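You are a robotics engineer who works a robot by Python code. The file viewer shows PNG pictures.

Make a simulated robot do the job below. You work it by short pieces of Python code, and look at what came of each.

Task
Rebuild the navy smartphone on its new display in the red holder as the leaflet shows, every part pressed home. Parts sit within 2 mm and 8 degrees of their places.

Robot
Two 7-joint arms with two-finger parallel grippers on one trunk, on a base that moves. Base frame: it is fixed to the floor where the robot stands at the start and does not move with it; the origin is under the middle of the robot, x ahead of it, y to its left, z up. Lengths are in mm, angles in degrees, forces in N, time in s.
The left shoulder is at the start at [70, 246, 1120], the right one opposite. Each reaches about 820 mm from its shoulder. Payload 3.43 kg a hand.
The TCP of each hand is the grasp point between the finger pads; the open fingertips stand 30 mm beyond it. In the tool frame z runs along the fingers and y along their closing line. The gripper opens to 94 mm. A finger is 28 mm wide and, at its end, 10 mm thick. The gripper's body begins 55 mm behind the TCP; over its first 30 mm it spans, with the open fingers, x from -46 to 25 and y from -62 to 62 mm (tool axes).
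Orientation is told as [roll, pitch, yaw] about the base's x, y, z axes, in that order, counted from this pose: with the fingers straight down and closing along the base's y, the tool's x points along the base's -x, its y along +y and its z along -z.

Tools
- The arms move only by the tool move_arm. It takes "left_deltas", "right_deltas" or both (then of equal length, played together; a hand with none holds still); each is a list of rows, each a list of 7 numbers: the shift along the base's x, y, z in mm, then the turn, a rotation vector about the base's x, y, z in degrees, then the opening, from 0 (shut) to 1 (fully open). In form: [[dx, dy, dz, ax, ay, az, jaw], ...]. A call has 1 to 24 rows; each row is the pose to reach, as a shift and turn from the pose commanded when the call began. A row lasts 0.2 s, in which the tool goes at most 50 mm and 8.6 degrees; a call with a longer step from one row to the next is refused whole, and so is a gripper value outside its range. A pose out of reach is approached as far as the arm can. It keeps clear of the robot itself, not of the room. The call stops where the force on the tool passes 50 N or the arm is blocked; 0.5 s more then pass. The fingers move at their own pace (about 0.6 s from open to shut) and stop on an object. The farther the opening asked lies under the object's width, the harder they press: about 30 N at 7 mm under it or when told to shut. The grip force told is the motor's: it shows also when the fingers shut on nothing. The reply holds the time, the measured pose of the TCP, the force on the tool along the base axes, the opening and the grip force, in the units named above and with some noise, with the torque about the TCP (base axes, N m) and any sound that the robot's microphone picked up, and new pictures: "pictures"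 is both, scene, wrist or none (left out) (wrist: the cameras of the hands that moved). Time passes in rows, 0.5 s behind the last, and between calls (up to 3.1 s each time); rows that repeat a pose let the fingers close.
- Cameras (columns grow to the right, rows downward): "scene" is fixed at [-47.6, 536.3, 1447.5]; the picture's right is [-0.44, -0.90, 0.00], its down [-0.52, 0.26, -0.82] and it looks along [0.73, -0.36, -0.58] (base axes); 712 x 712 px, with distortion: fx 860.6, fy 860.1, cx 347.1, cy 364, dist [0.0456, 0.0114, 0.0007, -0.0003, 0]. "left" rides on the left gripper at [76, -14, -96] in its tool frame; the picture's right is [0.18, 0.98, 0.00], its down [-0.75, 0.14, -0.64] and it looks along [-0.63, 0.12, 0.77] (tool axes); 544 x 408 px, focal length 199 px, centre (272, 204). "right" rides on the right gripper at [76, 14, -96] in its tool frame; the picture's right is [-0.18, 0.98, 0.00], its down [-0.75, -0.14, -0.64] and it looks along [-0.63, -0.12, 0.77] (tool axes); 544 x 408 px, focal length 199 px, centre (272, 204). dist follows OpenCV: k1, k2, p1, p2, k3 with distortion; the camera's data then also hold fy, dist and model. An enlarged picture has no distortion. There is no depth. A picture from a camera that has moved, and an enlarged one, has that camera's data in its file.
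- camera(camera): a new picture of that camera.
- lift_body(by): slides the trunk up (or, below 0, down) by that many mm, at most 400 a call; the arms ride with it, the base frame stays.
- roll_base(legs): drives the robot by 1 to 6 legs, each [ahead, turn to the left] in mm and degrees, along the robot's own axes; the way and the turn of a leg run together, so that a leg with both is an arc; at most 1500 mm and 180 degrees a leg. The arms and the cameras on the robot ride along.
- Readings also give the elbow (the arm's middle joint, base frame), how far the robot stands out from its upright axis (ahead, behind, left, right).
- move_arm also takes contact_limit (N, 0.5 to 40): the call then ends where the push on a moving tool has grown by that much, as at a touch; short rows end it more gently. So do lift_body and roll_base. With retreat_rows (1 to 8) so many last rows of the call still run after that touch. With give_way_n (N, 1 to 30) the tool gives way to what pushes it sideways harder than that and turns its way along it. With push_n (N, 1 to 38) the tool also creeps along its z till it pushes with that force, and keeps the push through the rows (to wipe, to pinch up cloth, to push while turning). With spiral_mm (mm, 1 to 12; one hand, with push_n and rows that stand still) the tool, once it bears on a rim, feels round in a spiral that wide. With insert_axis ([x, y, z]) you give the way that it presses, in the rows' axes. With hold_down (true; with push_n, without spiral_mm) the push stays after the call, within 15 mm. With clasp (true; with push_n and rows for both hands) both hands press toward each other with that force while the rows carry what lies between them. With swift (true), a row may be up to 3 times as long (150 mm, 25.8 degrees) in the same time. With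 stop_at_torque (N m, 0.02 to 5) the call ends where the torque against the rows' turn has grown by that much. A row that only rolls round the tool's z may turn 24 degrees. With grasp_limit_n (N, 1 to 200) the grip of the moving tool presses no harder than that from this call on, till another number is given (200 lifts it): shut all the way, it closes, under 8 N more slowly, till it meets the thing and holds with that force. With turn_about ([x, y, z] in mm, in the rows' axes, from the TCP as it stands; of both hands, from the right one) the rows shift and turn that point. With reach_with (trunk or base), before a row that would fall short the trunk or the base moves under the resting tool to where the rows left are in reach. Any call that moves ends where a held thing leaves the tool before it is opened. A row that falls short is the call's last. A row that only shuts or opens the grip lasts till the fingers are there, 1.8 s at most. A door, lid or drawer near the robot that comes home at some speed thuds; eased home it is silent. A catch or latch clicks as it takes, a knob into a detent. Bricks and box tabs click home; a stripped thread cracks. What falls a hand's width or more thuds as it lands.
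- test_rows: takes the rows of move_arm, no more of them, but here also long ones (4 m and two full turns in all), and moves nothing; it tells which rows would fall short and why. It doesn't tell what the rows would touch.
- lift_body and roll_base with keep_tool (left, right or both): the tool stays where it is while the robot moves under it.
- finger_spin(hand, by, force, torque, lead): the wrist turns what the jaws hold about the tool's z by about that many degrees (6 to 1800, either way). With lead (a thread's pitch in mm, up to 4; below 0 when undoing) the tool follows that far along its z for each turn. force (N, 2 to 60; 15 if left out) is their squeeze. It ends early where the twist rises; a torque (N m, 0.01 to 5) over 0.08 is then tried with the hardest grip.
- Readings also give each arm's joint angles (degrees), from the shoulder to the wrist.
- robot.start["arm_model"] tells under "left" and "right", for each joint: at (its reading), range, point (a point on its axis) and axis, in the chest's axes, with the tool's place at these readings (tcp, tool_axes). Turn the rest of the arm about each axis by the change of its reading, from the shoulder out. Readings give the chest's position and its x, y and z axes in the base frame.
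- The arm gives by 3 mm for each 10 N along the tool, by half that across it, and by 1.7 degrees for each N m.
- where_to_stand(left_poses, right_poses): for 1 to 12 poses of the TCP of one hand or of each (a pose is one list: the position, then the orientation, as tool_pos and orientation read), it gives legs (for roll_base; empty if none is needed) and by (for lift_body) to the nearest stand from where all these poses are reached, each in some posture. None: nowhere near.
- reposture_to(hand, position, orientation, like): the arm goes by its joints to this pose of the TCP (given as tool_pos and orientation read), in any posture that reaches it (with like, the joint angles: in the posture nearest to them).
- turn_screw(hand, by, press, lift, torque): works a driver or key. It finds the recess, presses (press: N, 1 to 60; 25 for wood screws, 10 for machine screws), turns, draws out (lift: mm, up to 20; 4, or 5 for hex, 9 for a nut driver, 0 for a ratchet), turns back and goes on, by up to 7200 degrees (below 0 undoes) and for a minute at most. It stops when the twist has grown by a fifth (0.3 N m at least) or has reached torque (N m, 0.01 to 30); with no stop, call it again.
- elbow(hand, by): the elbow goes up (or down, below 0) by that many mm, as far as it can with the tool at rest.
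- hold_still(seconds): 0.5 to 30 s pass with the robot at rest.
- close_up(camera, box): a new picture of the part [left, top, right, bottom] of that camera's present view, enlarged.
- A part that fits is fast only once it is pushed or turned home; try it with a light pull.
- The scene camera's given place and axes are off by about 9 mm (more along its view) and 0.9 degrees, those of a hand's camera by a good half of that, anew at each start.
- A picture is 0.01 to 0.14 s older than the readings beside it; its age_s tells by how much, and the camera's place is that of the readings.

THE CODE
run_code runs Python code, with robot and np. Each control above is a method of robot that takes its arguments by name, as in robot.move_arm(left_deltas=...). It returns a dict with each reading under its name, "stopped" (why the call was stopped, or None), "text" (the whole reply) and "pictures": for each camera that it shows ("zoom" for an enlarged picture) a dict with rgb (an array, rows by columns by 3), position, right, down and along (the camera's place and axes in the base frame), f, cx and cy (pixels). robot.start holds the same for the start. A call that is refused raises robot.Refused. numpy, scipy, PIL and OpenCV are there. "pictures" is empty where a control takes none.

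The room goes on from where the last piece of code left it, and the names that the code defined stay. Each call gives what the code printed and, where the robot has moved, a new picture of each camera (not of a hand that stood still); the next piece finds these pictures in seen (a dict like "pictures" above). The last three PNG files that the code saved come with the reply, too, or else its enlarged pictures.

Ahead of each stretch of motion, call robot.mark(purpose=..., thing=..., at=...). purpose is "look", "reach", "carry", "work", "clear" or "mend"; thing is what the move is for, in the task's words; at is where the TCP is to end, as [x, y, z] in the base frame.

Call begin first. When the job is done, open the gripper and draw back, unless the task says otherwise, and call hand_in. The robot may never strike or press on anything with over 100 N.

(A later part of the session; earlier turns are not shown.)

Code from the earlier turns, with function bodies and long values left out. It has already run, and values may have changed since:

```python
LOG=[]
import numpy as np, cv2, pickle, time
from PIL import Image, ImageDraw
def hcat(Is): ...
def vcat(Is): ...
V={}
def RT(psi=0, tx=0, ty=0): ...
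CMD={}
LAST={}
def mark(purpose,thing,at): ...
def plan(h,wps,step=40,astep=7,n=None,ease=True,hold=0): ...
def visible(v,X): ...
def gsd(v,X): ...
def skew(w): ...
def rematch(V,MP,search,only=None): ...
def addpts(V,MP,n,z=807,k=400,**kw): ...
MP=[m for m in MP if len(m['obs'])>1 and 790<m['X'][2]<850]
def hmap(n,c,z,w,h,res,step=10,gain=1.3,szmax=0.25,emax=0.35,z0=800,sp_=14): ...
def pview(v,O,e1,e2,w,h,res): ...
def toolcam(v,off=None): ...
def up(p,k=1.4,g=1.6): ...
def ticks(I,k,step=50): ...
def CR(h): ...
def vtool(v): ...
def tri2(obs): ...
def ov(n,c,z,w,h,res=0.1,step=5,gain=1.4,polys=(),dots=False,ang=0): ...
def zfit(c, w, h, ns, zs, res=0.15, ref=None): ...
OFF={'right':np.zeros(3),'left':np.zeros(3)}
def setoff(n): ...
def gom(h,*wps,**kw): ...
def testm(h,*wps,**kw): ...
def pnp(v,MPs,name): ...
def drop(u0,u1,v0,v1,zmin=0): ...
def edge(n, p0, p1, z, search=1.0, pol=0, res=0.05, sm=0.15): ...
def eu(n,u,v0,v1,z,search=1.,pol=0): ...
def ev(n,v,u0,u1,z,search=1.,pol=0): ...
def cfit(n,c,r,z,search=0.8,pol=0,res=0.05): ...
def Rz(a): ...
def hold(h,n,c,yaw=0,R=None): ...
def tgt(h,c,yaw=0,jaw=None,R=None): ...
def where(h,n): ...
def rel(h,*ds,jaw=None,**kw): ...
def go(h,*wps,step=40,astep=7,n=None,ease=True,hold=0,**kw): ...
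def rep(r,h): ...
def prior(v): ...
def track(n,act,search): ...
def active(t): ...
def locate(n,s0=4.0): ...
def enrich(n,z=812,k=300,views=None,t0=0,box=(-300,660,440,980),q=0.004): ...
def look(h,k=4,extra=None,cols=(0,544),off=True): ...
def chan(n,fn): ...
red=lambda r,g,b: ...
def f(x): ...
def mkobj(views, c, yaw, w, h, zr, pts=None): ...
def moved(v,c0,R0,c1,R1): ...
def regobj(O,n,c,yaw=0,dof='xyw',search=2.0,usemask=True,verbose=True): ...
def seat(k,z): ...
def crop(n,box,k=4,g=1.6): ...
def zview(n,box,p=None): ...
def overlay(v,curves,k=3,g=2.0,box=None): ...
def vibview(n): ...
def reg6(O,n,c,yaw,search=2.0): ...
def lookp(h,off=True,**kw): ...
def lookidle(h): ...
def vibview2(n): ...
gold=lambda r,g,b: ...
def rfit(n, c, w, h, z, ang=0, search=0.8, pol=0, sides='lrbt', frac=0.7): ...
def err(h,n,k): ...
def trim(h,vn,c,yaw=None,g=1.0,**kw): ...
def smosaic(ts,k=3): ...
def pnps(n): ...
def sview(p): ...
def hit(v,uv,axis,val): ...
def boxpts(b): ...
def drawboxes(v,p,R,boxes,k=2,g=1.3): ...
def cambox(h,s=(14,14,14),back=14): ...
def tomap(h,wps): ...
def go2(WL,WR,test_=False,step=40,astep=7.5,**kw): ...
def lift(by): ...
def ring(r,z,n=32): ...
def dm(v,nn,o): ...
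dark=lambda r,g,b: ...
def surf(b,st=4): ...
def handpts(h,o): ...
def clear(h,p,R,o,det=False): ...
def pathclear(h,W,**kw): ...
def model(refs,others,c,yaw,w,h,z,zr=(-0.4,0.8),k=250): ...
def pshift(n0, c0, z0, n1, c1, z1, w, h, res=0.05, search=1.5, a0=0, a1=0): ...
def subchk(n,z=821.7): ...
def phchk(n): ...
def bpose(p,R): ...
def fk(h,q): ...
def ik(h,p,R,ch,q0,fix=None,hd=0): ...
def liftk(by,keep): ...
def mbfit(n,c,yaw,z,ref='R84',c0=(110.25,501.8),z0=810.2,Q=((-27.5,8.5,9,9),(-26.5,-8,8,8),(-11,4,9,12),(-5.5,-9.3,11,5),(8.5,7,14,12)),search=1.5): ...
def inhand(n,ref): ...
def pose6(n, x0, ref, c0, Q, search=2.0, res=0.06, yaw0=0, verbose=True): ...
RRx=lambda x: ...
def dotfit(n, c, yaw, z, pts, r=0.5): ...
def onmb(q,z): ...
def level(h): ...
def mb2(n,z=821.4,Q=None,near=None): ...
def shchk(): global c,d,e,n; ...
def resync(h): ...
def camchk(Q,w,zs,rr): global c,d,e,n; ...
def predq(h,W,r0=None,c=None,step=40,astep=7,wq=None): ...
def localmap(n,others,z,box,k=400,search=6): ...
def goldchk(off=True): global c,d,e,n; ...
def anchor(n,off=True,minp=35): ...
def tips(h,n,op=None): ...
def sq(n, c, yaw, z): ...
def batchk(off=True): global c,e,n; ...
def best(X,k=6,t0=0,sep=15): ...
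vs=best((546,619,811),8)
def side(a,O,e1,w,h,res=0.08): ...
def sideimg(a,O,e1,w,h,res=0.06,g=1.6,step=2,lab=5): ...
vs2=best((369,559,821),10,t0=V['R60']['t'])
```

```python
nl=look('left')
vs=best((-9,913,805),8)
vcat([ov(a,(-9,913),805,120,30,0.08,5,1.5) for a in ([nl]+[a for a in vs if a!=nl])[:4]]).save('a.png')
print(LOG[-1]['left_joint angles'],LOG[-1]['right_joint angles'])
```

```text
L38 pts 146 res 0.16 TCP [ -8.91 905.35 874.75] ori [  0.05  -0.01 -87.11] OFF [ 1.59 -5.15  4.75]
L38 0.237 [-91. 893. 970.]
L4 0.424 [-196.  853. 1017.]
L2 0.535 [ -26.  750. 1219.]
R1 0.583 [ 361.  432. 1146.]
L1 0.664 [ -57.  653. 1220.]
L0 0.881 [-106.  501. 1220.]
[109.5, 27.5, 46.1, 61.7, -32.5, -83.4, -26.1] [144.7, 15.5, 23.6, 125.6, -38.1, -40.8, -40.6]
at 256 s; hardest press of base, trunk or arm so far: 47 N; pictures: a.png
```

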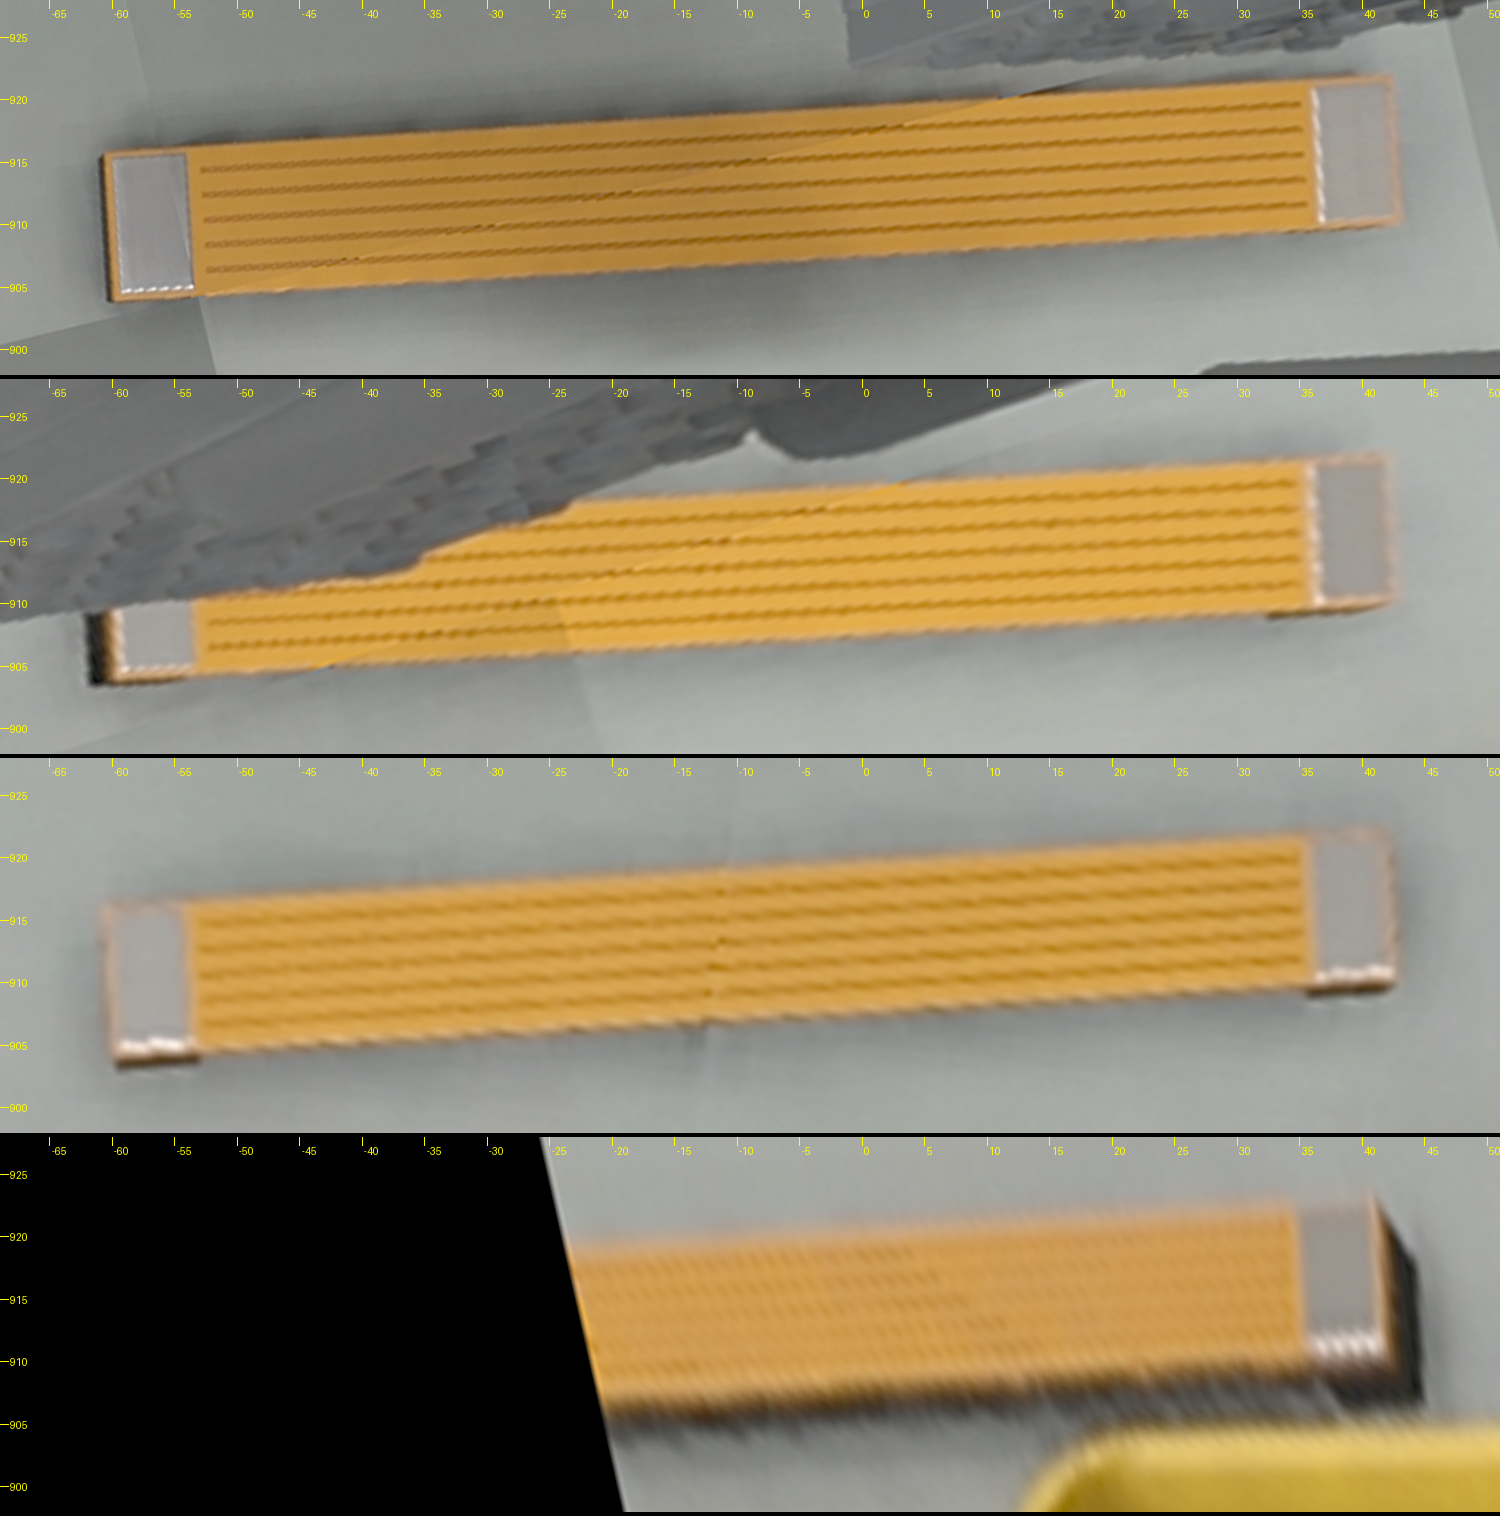

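```python
ff=rfit(nl,(-9,912.9),103,12,805,3.3,0.8);print(ff)
for a in ('L38','L4','L2'):
    print(a,[rfit(a,ff[:2]+Rz(3.3)[:2,:2]@[s*48.2,0],6.2,11.0,805,3.3,0.8).round(2) for s in(-1,1)])
print(zfit((-57,910),12,16,['L38','L2','L4'],np.arange(803,808,0.1)),zfit((39,915.6),12,16,['L38','L2','L4'],np.arange(803,808,0.1)))
WL=[((ff[0],ff[1],844),RT(-90+ff[4]),20)]
WR=[((340,561,880),RT(85),6),((450,590,892),RT(40),16),((540,616,872),RT(2),16),((545,618.2,849),RT(0),16)]
print(predq('right',WR).round(0));print(pathclear('right',WR),pathclear('left',WL))
go2(WL,WR,test_=True)
```

```text
[ -8.73 912.96 103.38  11.97   3.42]
L38 [array([-57.03, 910.35,   6.63,  11.36,   3.54]), array([ 39.53, 915.92,   6.68,  11.86,   3.47])]
L4 [array([-57.17, 910.05,   6.37,  11.94,   9.53]), array([ 39.25, 915.54,   5.47,  11.31,   3.77])]
L2 [array([-57.14, 910.31,   6.43,  11.84,   4.07]), array([ 39.07, 915.85,   6.72,  11.49,   9.49])]
(805.1, 0.47) (805.1, 0.5)
[[ 447.  362. 1315.  149.   18.   24.  126.  -33.  -45.  -39.]
 [ 447.  358. 1317.  150.   18.   22.  125.  -31.  -46.  -36.]
 [ 449.  355. 1318.  151.   18.   20.  124.  -30.  -46.  -34.]
 [ 450.  352. 1319.  151.   18.   18.  123.  -28.  -46.  -32.]
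 [ 452.  350. 1319.  152.   19.   16.  122.  -26.  -47.  -29.]
 [ 455.  349. 1319.  152.   19.   13.  120.  -24.  -47.  -27.]
 [ 457.  348. 1318.  152.   19.   11.  118.  -23.  -47.  -25.]
 [ 458.  349. 1316.  151.   19.    9.  116.  -21.  -48.  -22.]
 [ 460.  351. 1315.  151.   19.    7.  114.  -19.  -48.  -19.]
 [ 461.  354. 1312.  150.   19.    5.  112.  -17.  -49.  -17.]
 [ 463.  357. 1309.  149.   19.    3.  110.  -15.  -49.  -14.]
 [ 465.  362. 1305.  148.   19.    2.  107.  -13.  -49.  -11.]
 [ 467.  367. 1300.  146.   19.    0.  105.  -11.  -50.   -8.]
 [ 469.  373. 1295.  145.   19.   -1.  102.   -9.  -50.   -6.]
 [ 469.  379. 1290.  143.   19.   -2.  101.   -8.  -49.   -3.]
 [ 473.  392. 1276.  139.   19.   -2.   99.   -8.  -47.   -2.]]
[99.0, 99.0, 99.0, 99.0, 99.0, 99.0, 99.0, 99.0, 99.0, 99.0, 99.0, 99.0, 88.5, 78.2, 70.9, 65.1] [15.6]
15 every row is in reach
at 256 s; hardest press of base, trunk or arm so far: 47 N; pictures: scene
```

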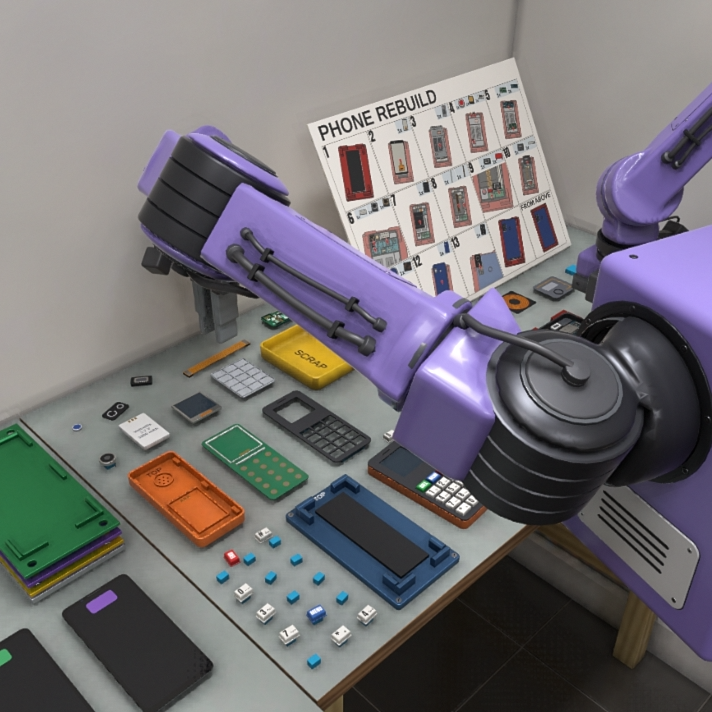

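```python
mark('reach','coax cable and flex cable',(545,618.2,849))
OFF['right']=np.array([1.3,-2.5,4.0])
r=go2(WL,WR)
nr=look('right');nl=look('left')
cx=rfit(nr,(545,618.2),6.95,99.3,810.7,0,0.8);print(cx,cfit(nr,(545,571.45),1.95,810.7))
hcat([ov(nr,(545,618),810.7,60,120,0.14,10,1.5),ov(nl,(-9,905),805,130,90,0.14,10,1.5)]).save('a.png')
```

```text
l t=259.9 pos [-12.72 913.86 841.  ] cmd [-10.31 918.11 839.25] F [ 0.67 -0.53  0.8 ] T [-0.02  0.01 -0.01] open 20.3 grip 0.0
    ['hardest press of base, trunk or arm so far: 47 N', 'stops so far: 1']
r t=259.9 pos [542.77 619.07 845.9 ] cmd [543.7 620.7 845. ] F [-0.92  0.4   0.1 ] T [ 0.05 -0.02  0.01] open 16.0 grip 0.1
    ['hardest press of base, trunk or arm so far: 47 N', 'stops so far: 1']
R123 pts 24 res 0.84 TCP [546.04 616.84 849.23] ori [ 0.46 -0.11 -0.3 ] OFF [ 2.34 -3.86  4.23]
few points 7
few points 0
L39 pts 0 res 9.00 TCP [ -7.48 914.01 842.84] ori [ -0.   -0.1 -86.6] OFF [ 2.84 -4.1   3.59]
[544.97 618.06   7.15  99.33   0.03] [545.04 571.38   1.98   0.  ]
at 260 s; hardest press of base, trunk or arm so far: 47 N; pictures: scene, right, left, a.png
```

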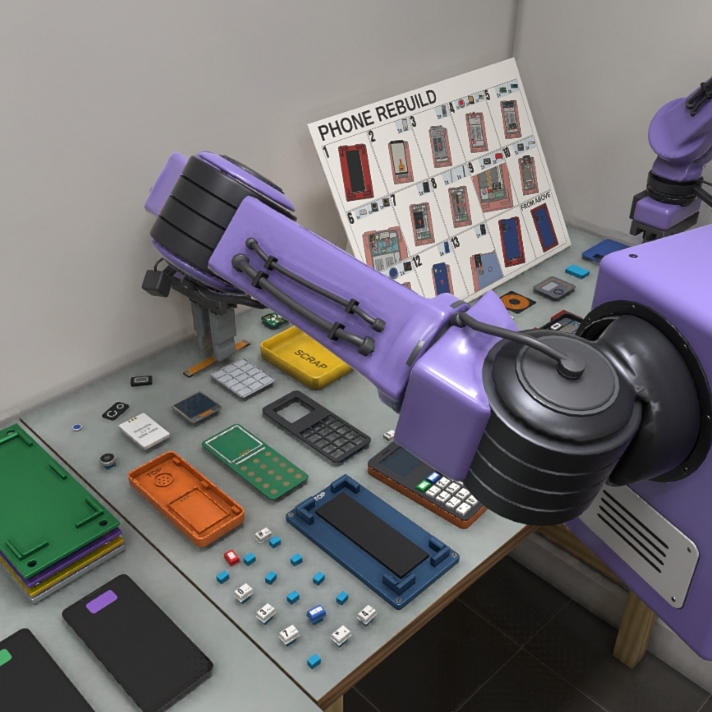

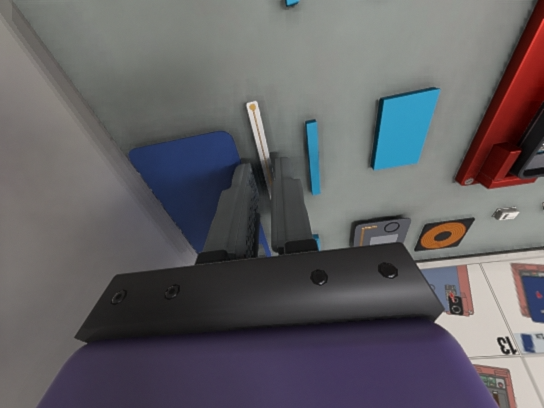

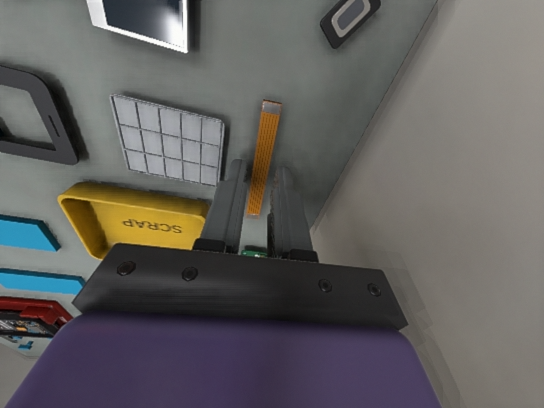

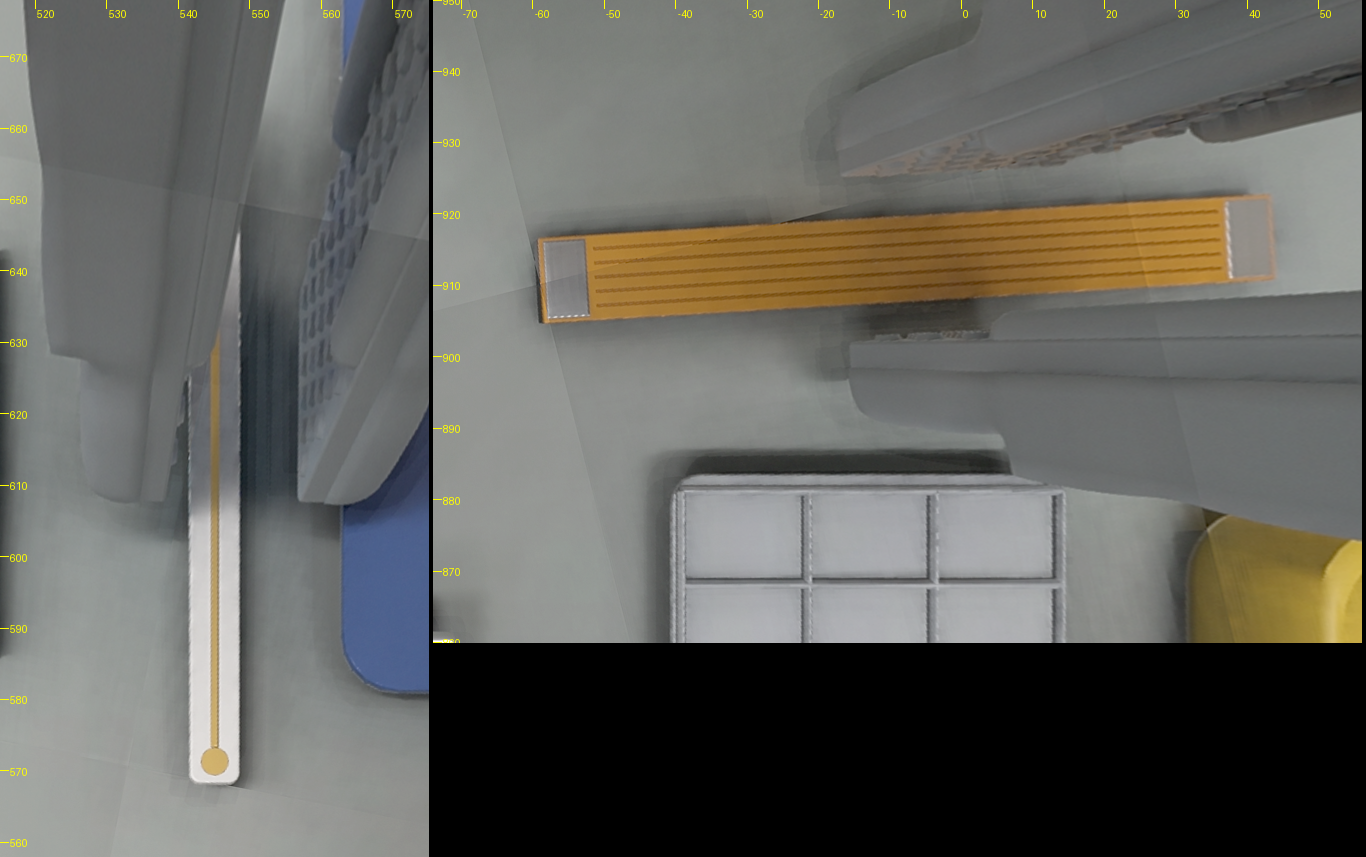

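```python
enrich('L38',805,400,views=['L4','L2','L1','L3','R1'],box=(-200,140,760,975),q=0.002)
print(locate('L39'));print(setoff('L39'),OFF['left'])
def near(n,c,r=60):
    return [(m['X'].round(1),round(m['sz'],2)) for m in MP if n in m['obs'] and 'sz' in m and np.linalg.norm(m['X'][:2]-c)<r]
print(len(near('L39',np.array([-9,913]),200)))
for z in (804.5,805,805.5): print(z,rfit('L39',ff[:2],103.4,12,z,3.4,1.6),rfit('L38',ff[:2],103.4,12,z,3.4,0.8))
print(zfit((566,600),10,30,['R123','R96','R107','R63'],np.arange(808,818,0.2)))
hmap('R123',(500,620),808,260,220,0.25,20).save('a.png')
```

```text
added 79
(19, np.float64(1.2217037106233437))
(array([ -8.86, 913.11, 843.27]), array([[-1.  , -0.06, -0.  ],
       [-0.06,  1.  , -0.  ],
       [ 0.  , -0.  , -1.  ]])) [ 1.46 -5.01  4.02]
10
804.5 [ -8.57 912.93 103.49  12.03   3.35] [ -8.48 913.02 103.69  12.     3.42]
805 [ -8.87 912.89 103.11  11.98   3.35] [ -8.73 912.96 103.38  11.97   3.42]
805.5 [ -9.17 912.84 102.72  11.94   3.35] [ -8.97 912.9  103.06  11.93   3.42]
code24:17: RuntimeWarning: invalid value encountered in divide
  G=[np.r_[cv2.Sobel(g,cv2.CV_32F,1,0).ravel(),cv2.Sobel(g,cv2.CV_32F,0,1).ravel()] for g in G];G=[g/np.linalg.norm(g) for g in G]
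(808.0, nan)
at 260 s; hardest press of base, trunk or arm so far: 47 N; pictures: a.png
```

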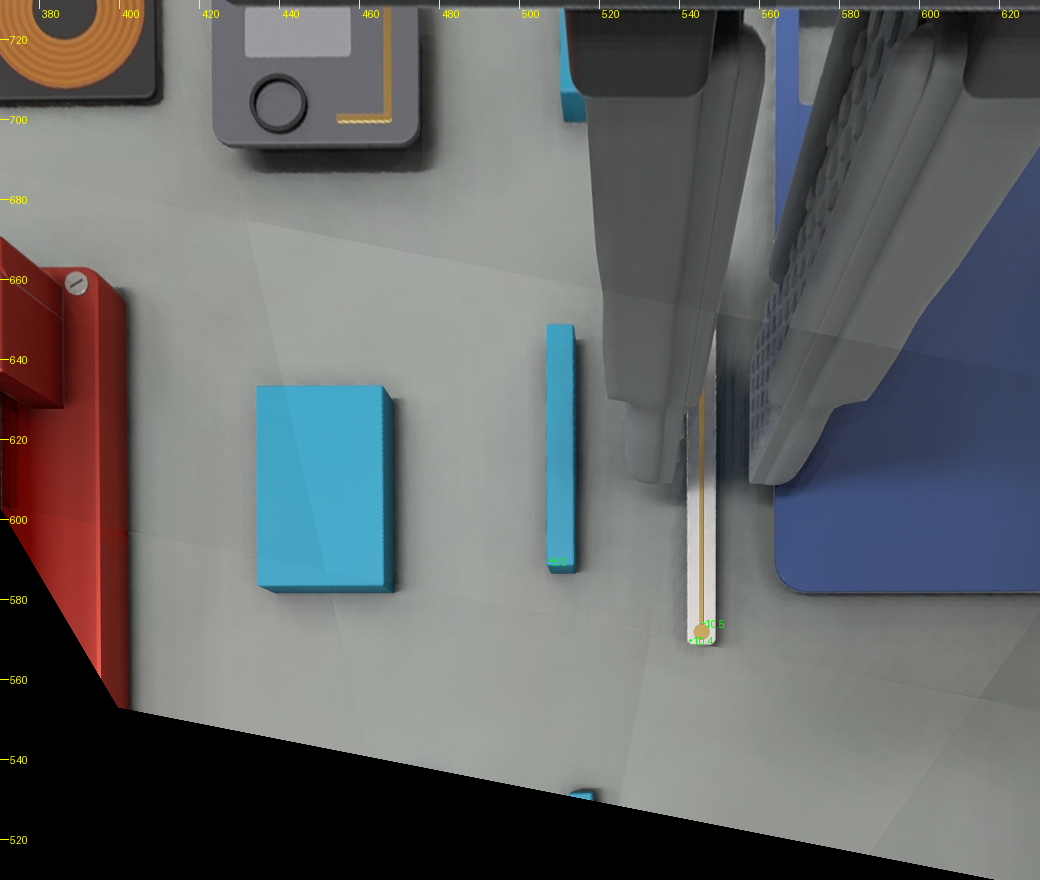

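```python
mark('reach','coax cable and flex cable',(545,618.2,840))
WL=[((-8.8,912.93,834.4),RT(-86.62),17)]
WR=[((544.9,617.8,846),RT(0),12),((544.9,618.0,840.1),RT(0),12)]
a,ea=plan('left',tomap('left',WL),n=3);b,eb=plan('right',tomap('right',WR),n=3)
r=robot.move_arm(left_deltas=a,right_deltas=b,contact_limit=5);LOG.append(r);LAST['left']=LAST['right']=r;CMD['left'],CMD['right']=ea,eb;rep(r,'left');rep(r,'right')
nr=look('right');nl=look('left')
print(rfit(nr,(545,618.2),6.95,99.3,810.45,0,0.8,sides='lrb'),cfit(nr,(545,571.45),1.95,810.45),tips('right',nr))
for z in (804.5,805): print(z,rfit(nl,ff[:2],103.4,12,z,3.4,1.6))
print(tips('left',nl))
hcat([ov(nr,(545,605),810.45,50,80,0.08,5,1.5),ov(nl,(-9,910),804.8,120,50,0.1,10,1.5)]).save('a.png')
```

```text
l t=261.1 pos [-12.45 914.72 833.1 ] cmd [-10.26 917.94 830.38] F [ 0.22  0.03 -0.3 ] T [0.01 0.01 0.01] open 16.8 grip 0.2
    ['hardest press of base, trunk or arm so far: 47 N', 'stops so far: 1']
r t=261.1 pos [541.06 619.95 837.2 ] cmd [542.56 621.86 835.87] F [-0.1   0.03  0.4 ] T [-0.01  0.   -0.03] open 12.1 grip 0.1
    ['hardest press of base, trunk or arm so far: 47 N', 'stops so far: 1']
R124 pts 24 res 0.89 TCP [543.95 618.16 839.9 ] ori [0.2  0.06 0.26] OFF [ 1.39 -3.7   4.03]
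L40 pts 14 res 1.67 TCP [ -9.05 913.68 834.83] ori [ -0.13  -0.22 -86.63] OFF [ 1.21 -4.25  4.45]
[544.99 618.1    7.18  99.3    0.  ] [545.09 571.43   1.97   0.  ] [[549.9  632.3  809.35]
 [550.03 604.3  809.25]
 [537.8  632.24 809.36]
 [537.93 604.24 809.26]]
804.5 [ -8.9  913.17 103.05  11.5    3.92]
805 [ -9.22 913.12 102.64  11.46   3.91]
[[  5.36 906.   804.23]
 [-22.59 904.35 804.29]
 [  4.37 922.77 804.16]
 [-23.58 921.12 804.23]]
at 261 s; hardest press of base, trunk or arm so far: 47 N; pictures: scene, right, left, a.png
```

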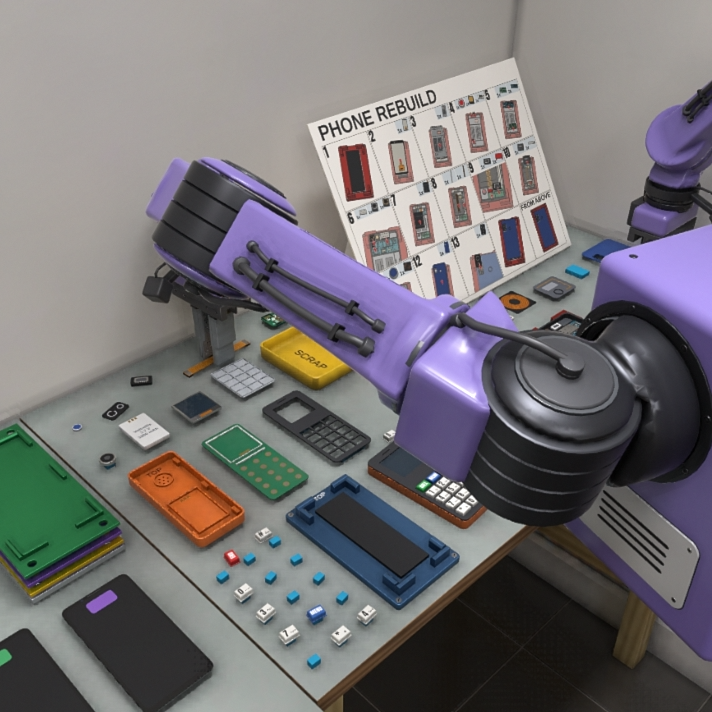

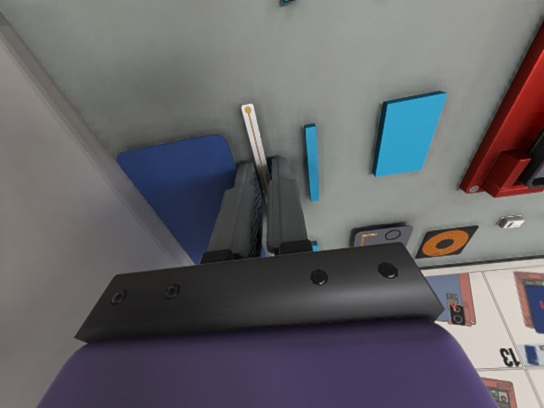

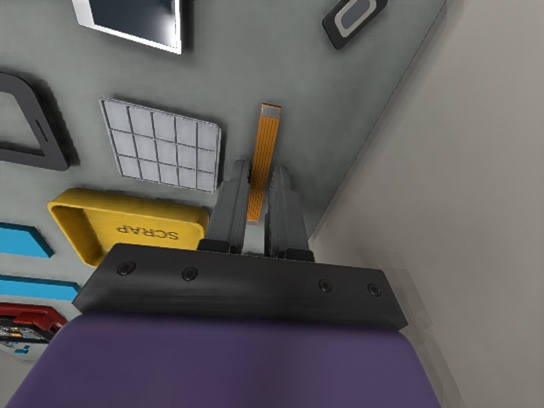

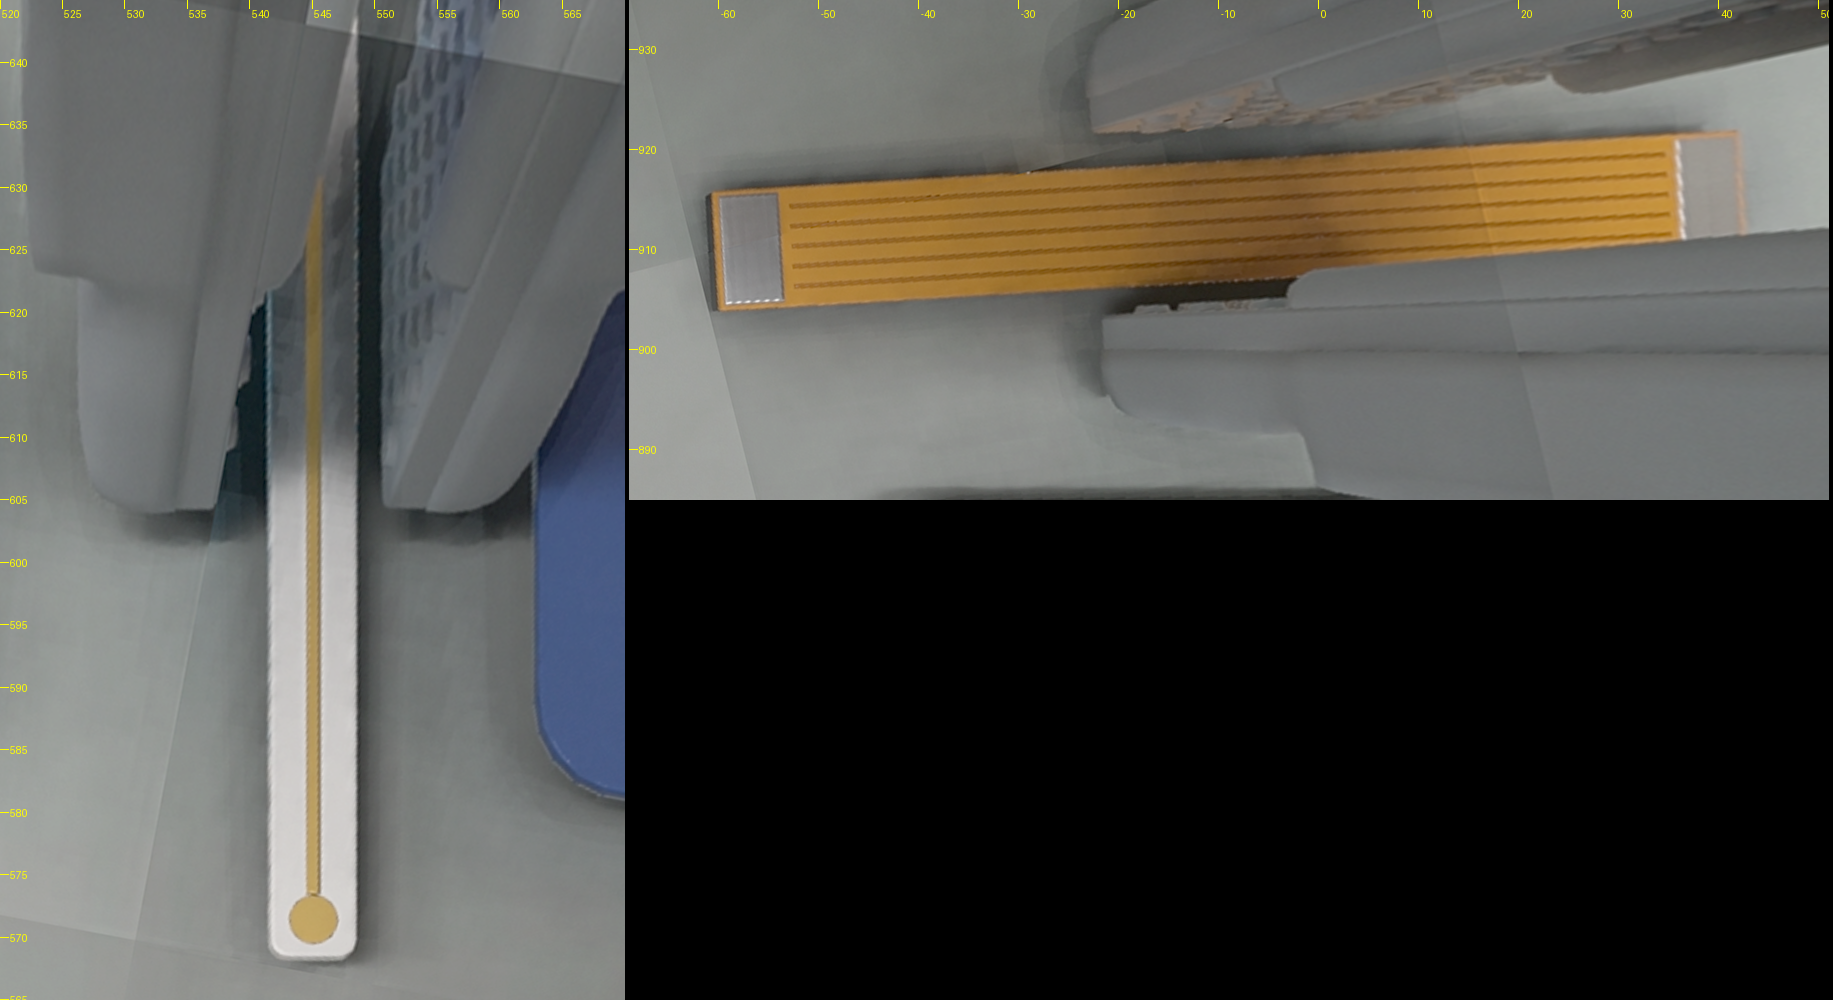

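```python
def both(WL,WR,n=2,hold=0,**kw):
    a,ea=plan('left',WL,n=n,hold=hold);b,eb=plan('right',WR,n=n,hold=hold)
    r=robot.move_arm(left_deltas=a,right_deltas=b,**kw);LOG.append(r);LAST['left']=LAST['right']=r;CMD['left'],CMD['right']=ea,eb;rep(r,'left');rep(r,'right');return r
pl,pr=CMD['left']['p'],CMD['right']['p']
r=both([(pl+[0.1,-0.5,-1.4],None,None)],[(pr+[0.8,0,0],None,None)],n=1)
nl=look('left');nr=look('right')
def flexfit(n,c,yaw,z):
    # ends and far edge; height from the length
    o=V[n]['o']
    for it in range(2):
        R2=Rz(yaw)[:2,:2];P=lambda x,y:np.array(c[:2])+R2@[x,y]
        e0=edge(n,P(-51.7,4),P(-51.7,-4),z,1.2,-1)[0] if False else None
        f=rfit(n,c,103.4,12,z,yaw,1.0,sides='lr',frac=0.5);s=f[2]/103.4;X=o+(np.r_[f[:2],z]-o)/s;c,z=X[:2],X[2]
    return X
print(flexfit(nl,ff[:2],3.4,804.4),tips('left',nl),tips('right',nr))
print(flexfit('L40',ff[:2],3.4,804.4),flexfit('L39',ff[:2],3.4,804.4),flexfit('L38',ff[:2],3.4,804.4))
hcat([ov(nr,(545,605),810.45,50,80,0.08,5,1.5),ov(nl,(-9,910),804.4,120,50,0.1,10,1.5)]).save('a.png')
```

```text
l t=261.7 pos [-12.33 912.47 831.4 ] cmd [-10.16 917.44 828.98] F [-0.18 -0.89  0.2 ] T [ 0.03 -0.03 -0.04] open 16.8 grip 0.2
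    ['hardest press of base, trunk or arm so far: 47 N', 'stops so far: 1']
r t=261.7 pos [541.14 621.18 836.8 ] cmd [543.36 621.86 835.87] F [0.31 0.95 0.4 ] T [-0.04 -0.02  0.03] open 12.1 grip 0.0
    ['hardest press of base, trunk or arm so far: 47 N', 'stops so far: 1']
L41 pts 15 res 1.29 TCP [ -8.64 912.43 833.39] ori [ -0.1   -0.17 -86.67] OFF [ 1.52 -5.01  4.4 ]
R125 pts 22 res 0.81 TCP [544.62 617.99 839.43] ori [0.23 0.08 0.28] OFF [ 1.26 -3.87  3.56]
[ -8.64 912.95 804.67] [[  5.78 904.76 802.79]
 [-22.17 903.13 802.83]
 [  4.81 921.53 802.74]
 [-23.15 919.91 802.78]] [[550.56 632.14 808.88]
 [550.69 604.14 808.77]
 [538.46 632.08 808.9 ]
 [538.59 604.08 808.79]]
[ -8.78 913.03 803.97] [ -8.64 912.96 804.61] [ -8.7  912.92 804.94]
at 262 s; hardest press of base, trunk or arm so far: 47 N; pictures: scene, a.png
```

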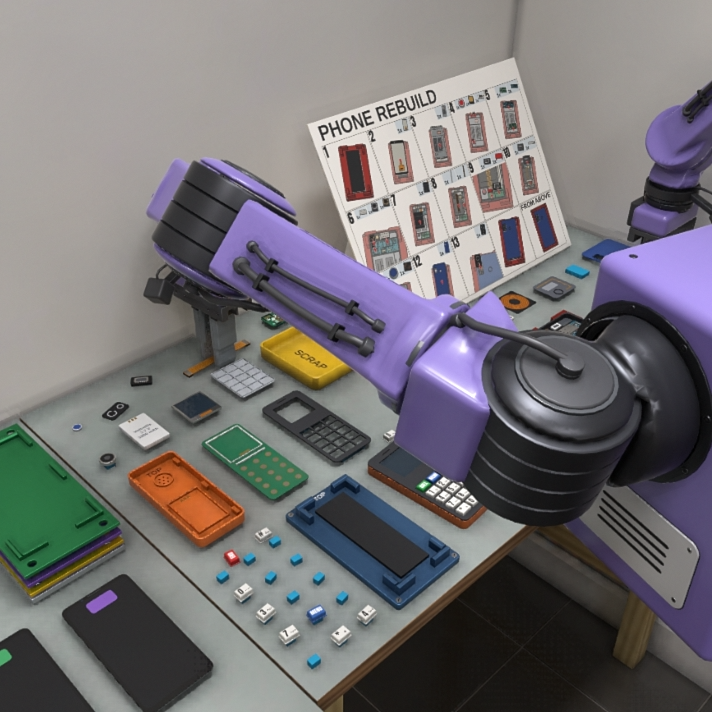

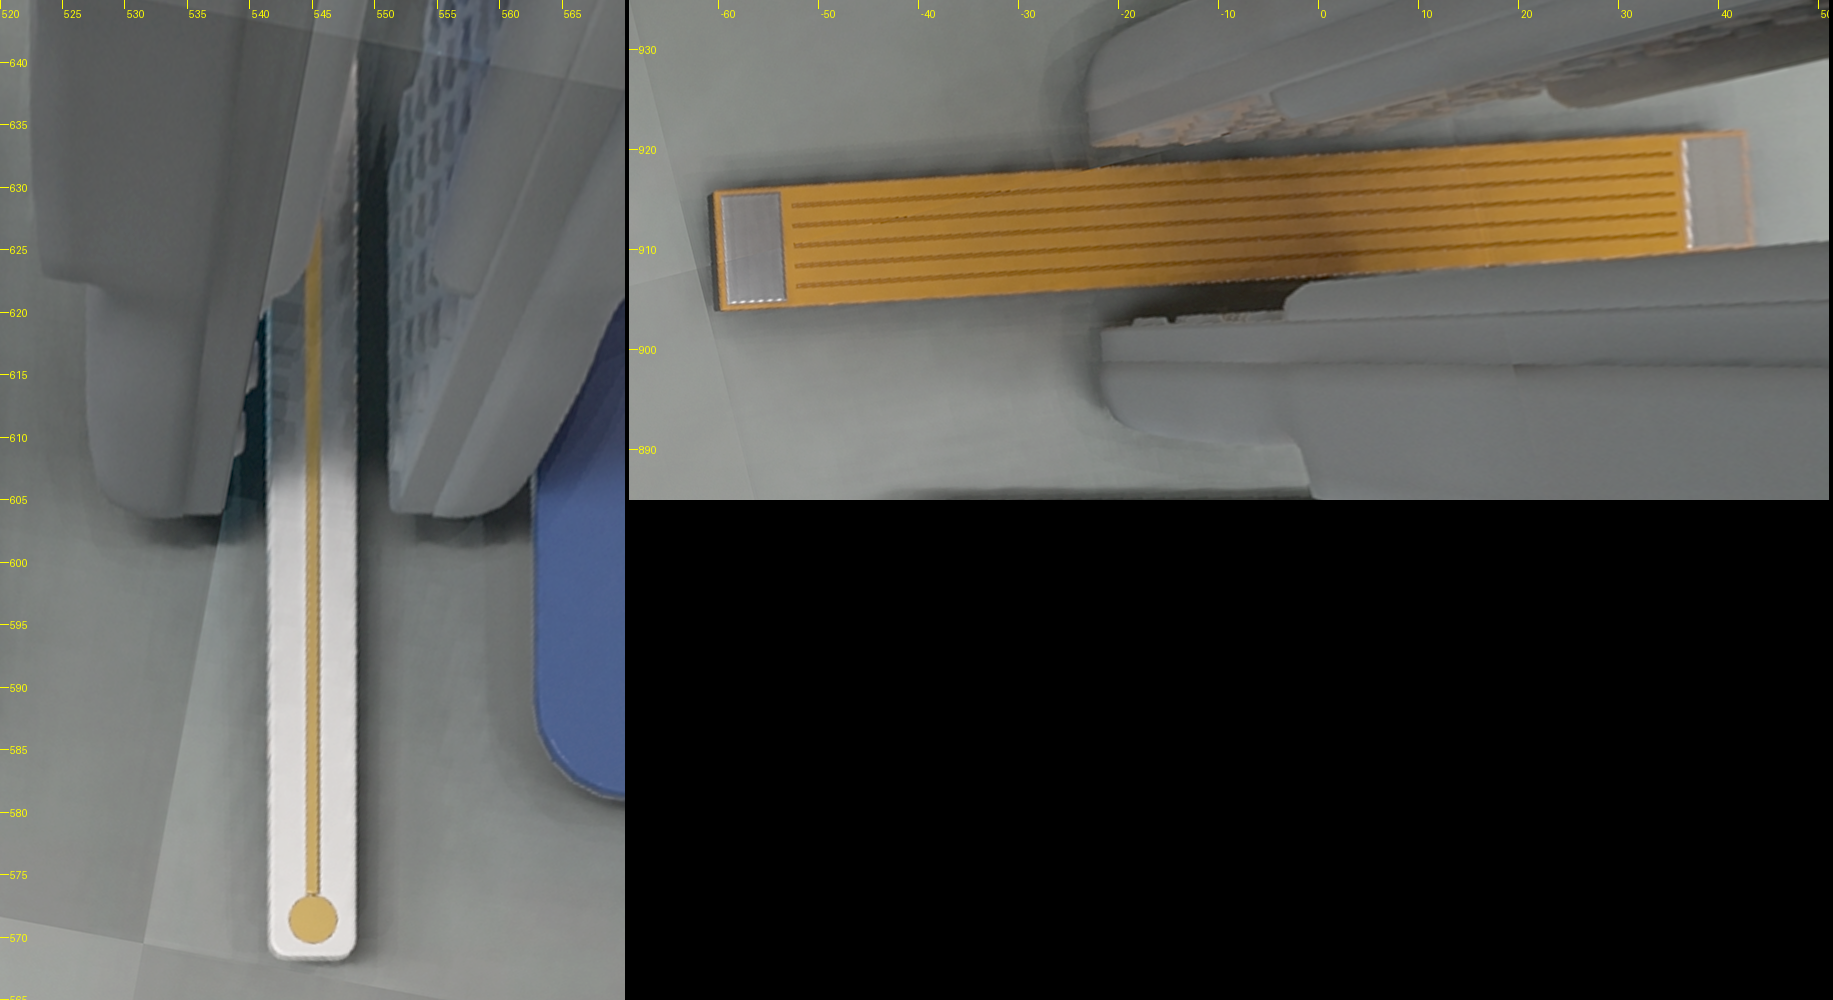

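```python
pl,pr=CMD['left']['p'],CMD['right']['p']
r=both([(pl+[0,0.3,0.5],None,0)],[(pr+[0.2,0,0.45],None,0)],n=1,hold=4,grasp_limit_n=10)
nl=look('left');nr=look('right')
print(tips('left',nl),tips('right',nr))
print(rfit(nr,(545,618.1),6.95,99.3,810.45,0,0.8,sides='lrb'),cfit(nr,(545,571.45),1.95,810.45))
hcat([ov(nr,(545,605),810.45,50,80,0.08,5,1.5),ov(nl,(-9,910),804.7,120,50,0.1,10,1.5)]).save('a.png')
```

```text
l t=263.4 pos [-12.47 913.04 832.2 ] cmd [-10.16 917.74 829.48] F [-0.47 -0.16  0.4 ] T [ 0.02 -0.01  0.  ] open 11.5 grip 11.7
    ['hardest press of base, trunk or arm so far: 47 N', 'stops so far: 1']
r t=263.4 pos [543.48 620.95 839.3 ] cmd [543.56 621.86 836.32] F [-0.25 -0.44  0.4 ] T [ 0.02 -0.02  0.02] open 6.3 grip 17.9
    ['hardest press of base, trunk or arm so far: 47 N', 'stops so far: 1']
L42 pts 15 res 2.22 TCP [ -8.82 913.18 834.1 ] ori [ -0.02  -0.18 -86.58] OFF [ 1.33 -4.56  4.62]
R126 pts 22 res 0.59 TCP [544.77 617.93 840.36] ori [0.12 0.03 0.23] OFF [ 1.21 -3.93  4.04]
[[  5.49 908.18 803.51]
 [-22.46 906.51 803.52]
 [  4.81 919.66 803.48]
 [-23.14 917.99 803.49]] [[547.85 632.01 809.79]
 [547.96 604.01 809.73]
 [541.55 631.98 809.79]
 [541.66 603.98 809.73]]
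[544.67 618.1    7.17  99.3    0.69] [545.04 571.43   1.99   0.  ]
at 263 s; hardest press of base, trunk or arm so far: 47 N; pictures: scene, right, left, a.png
```

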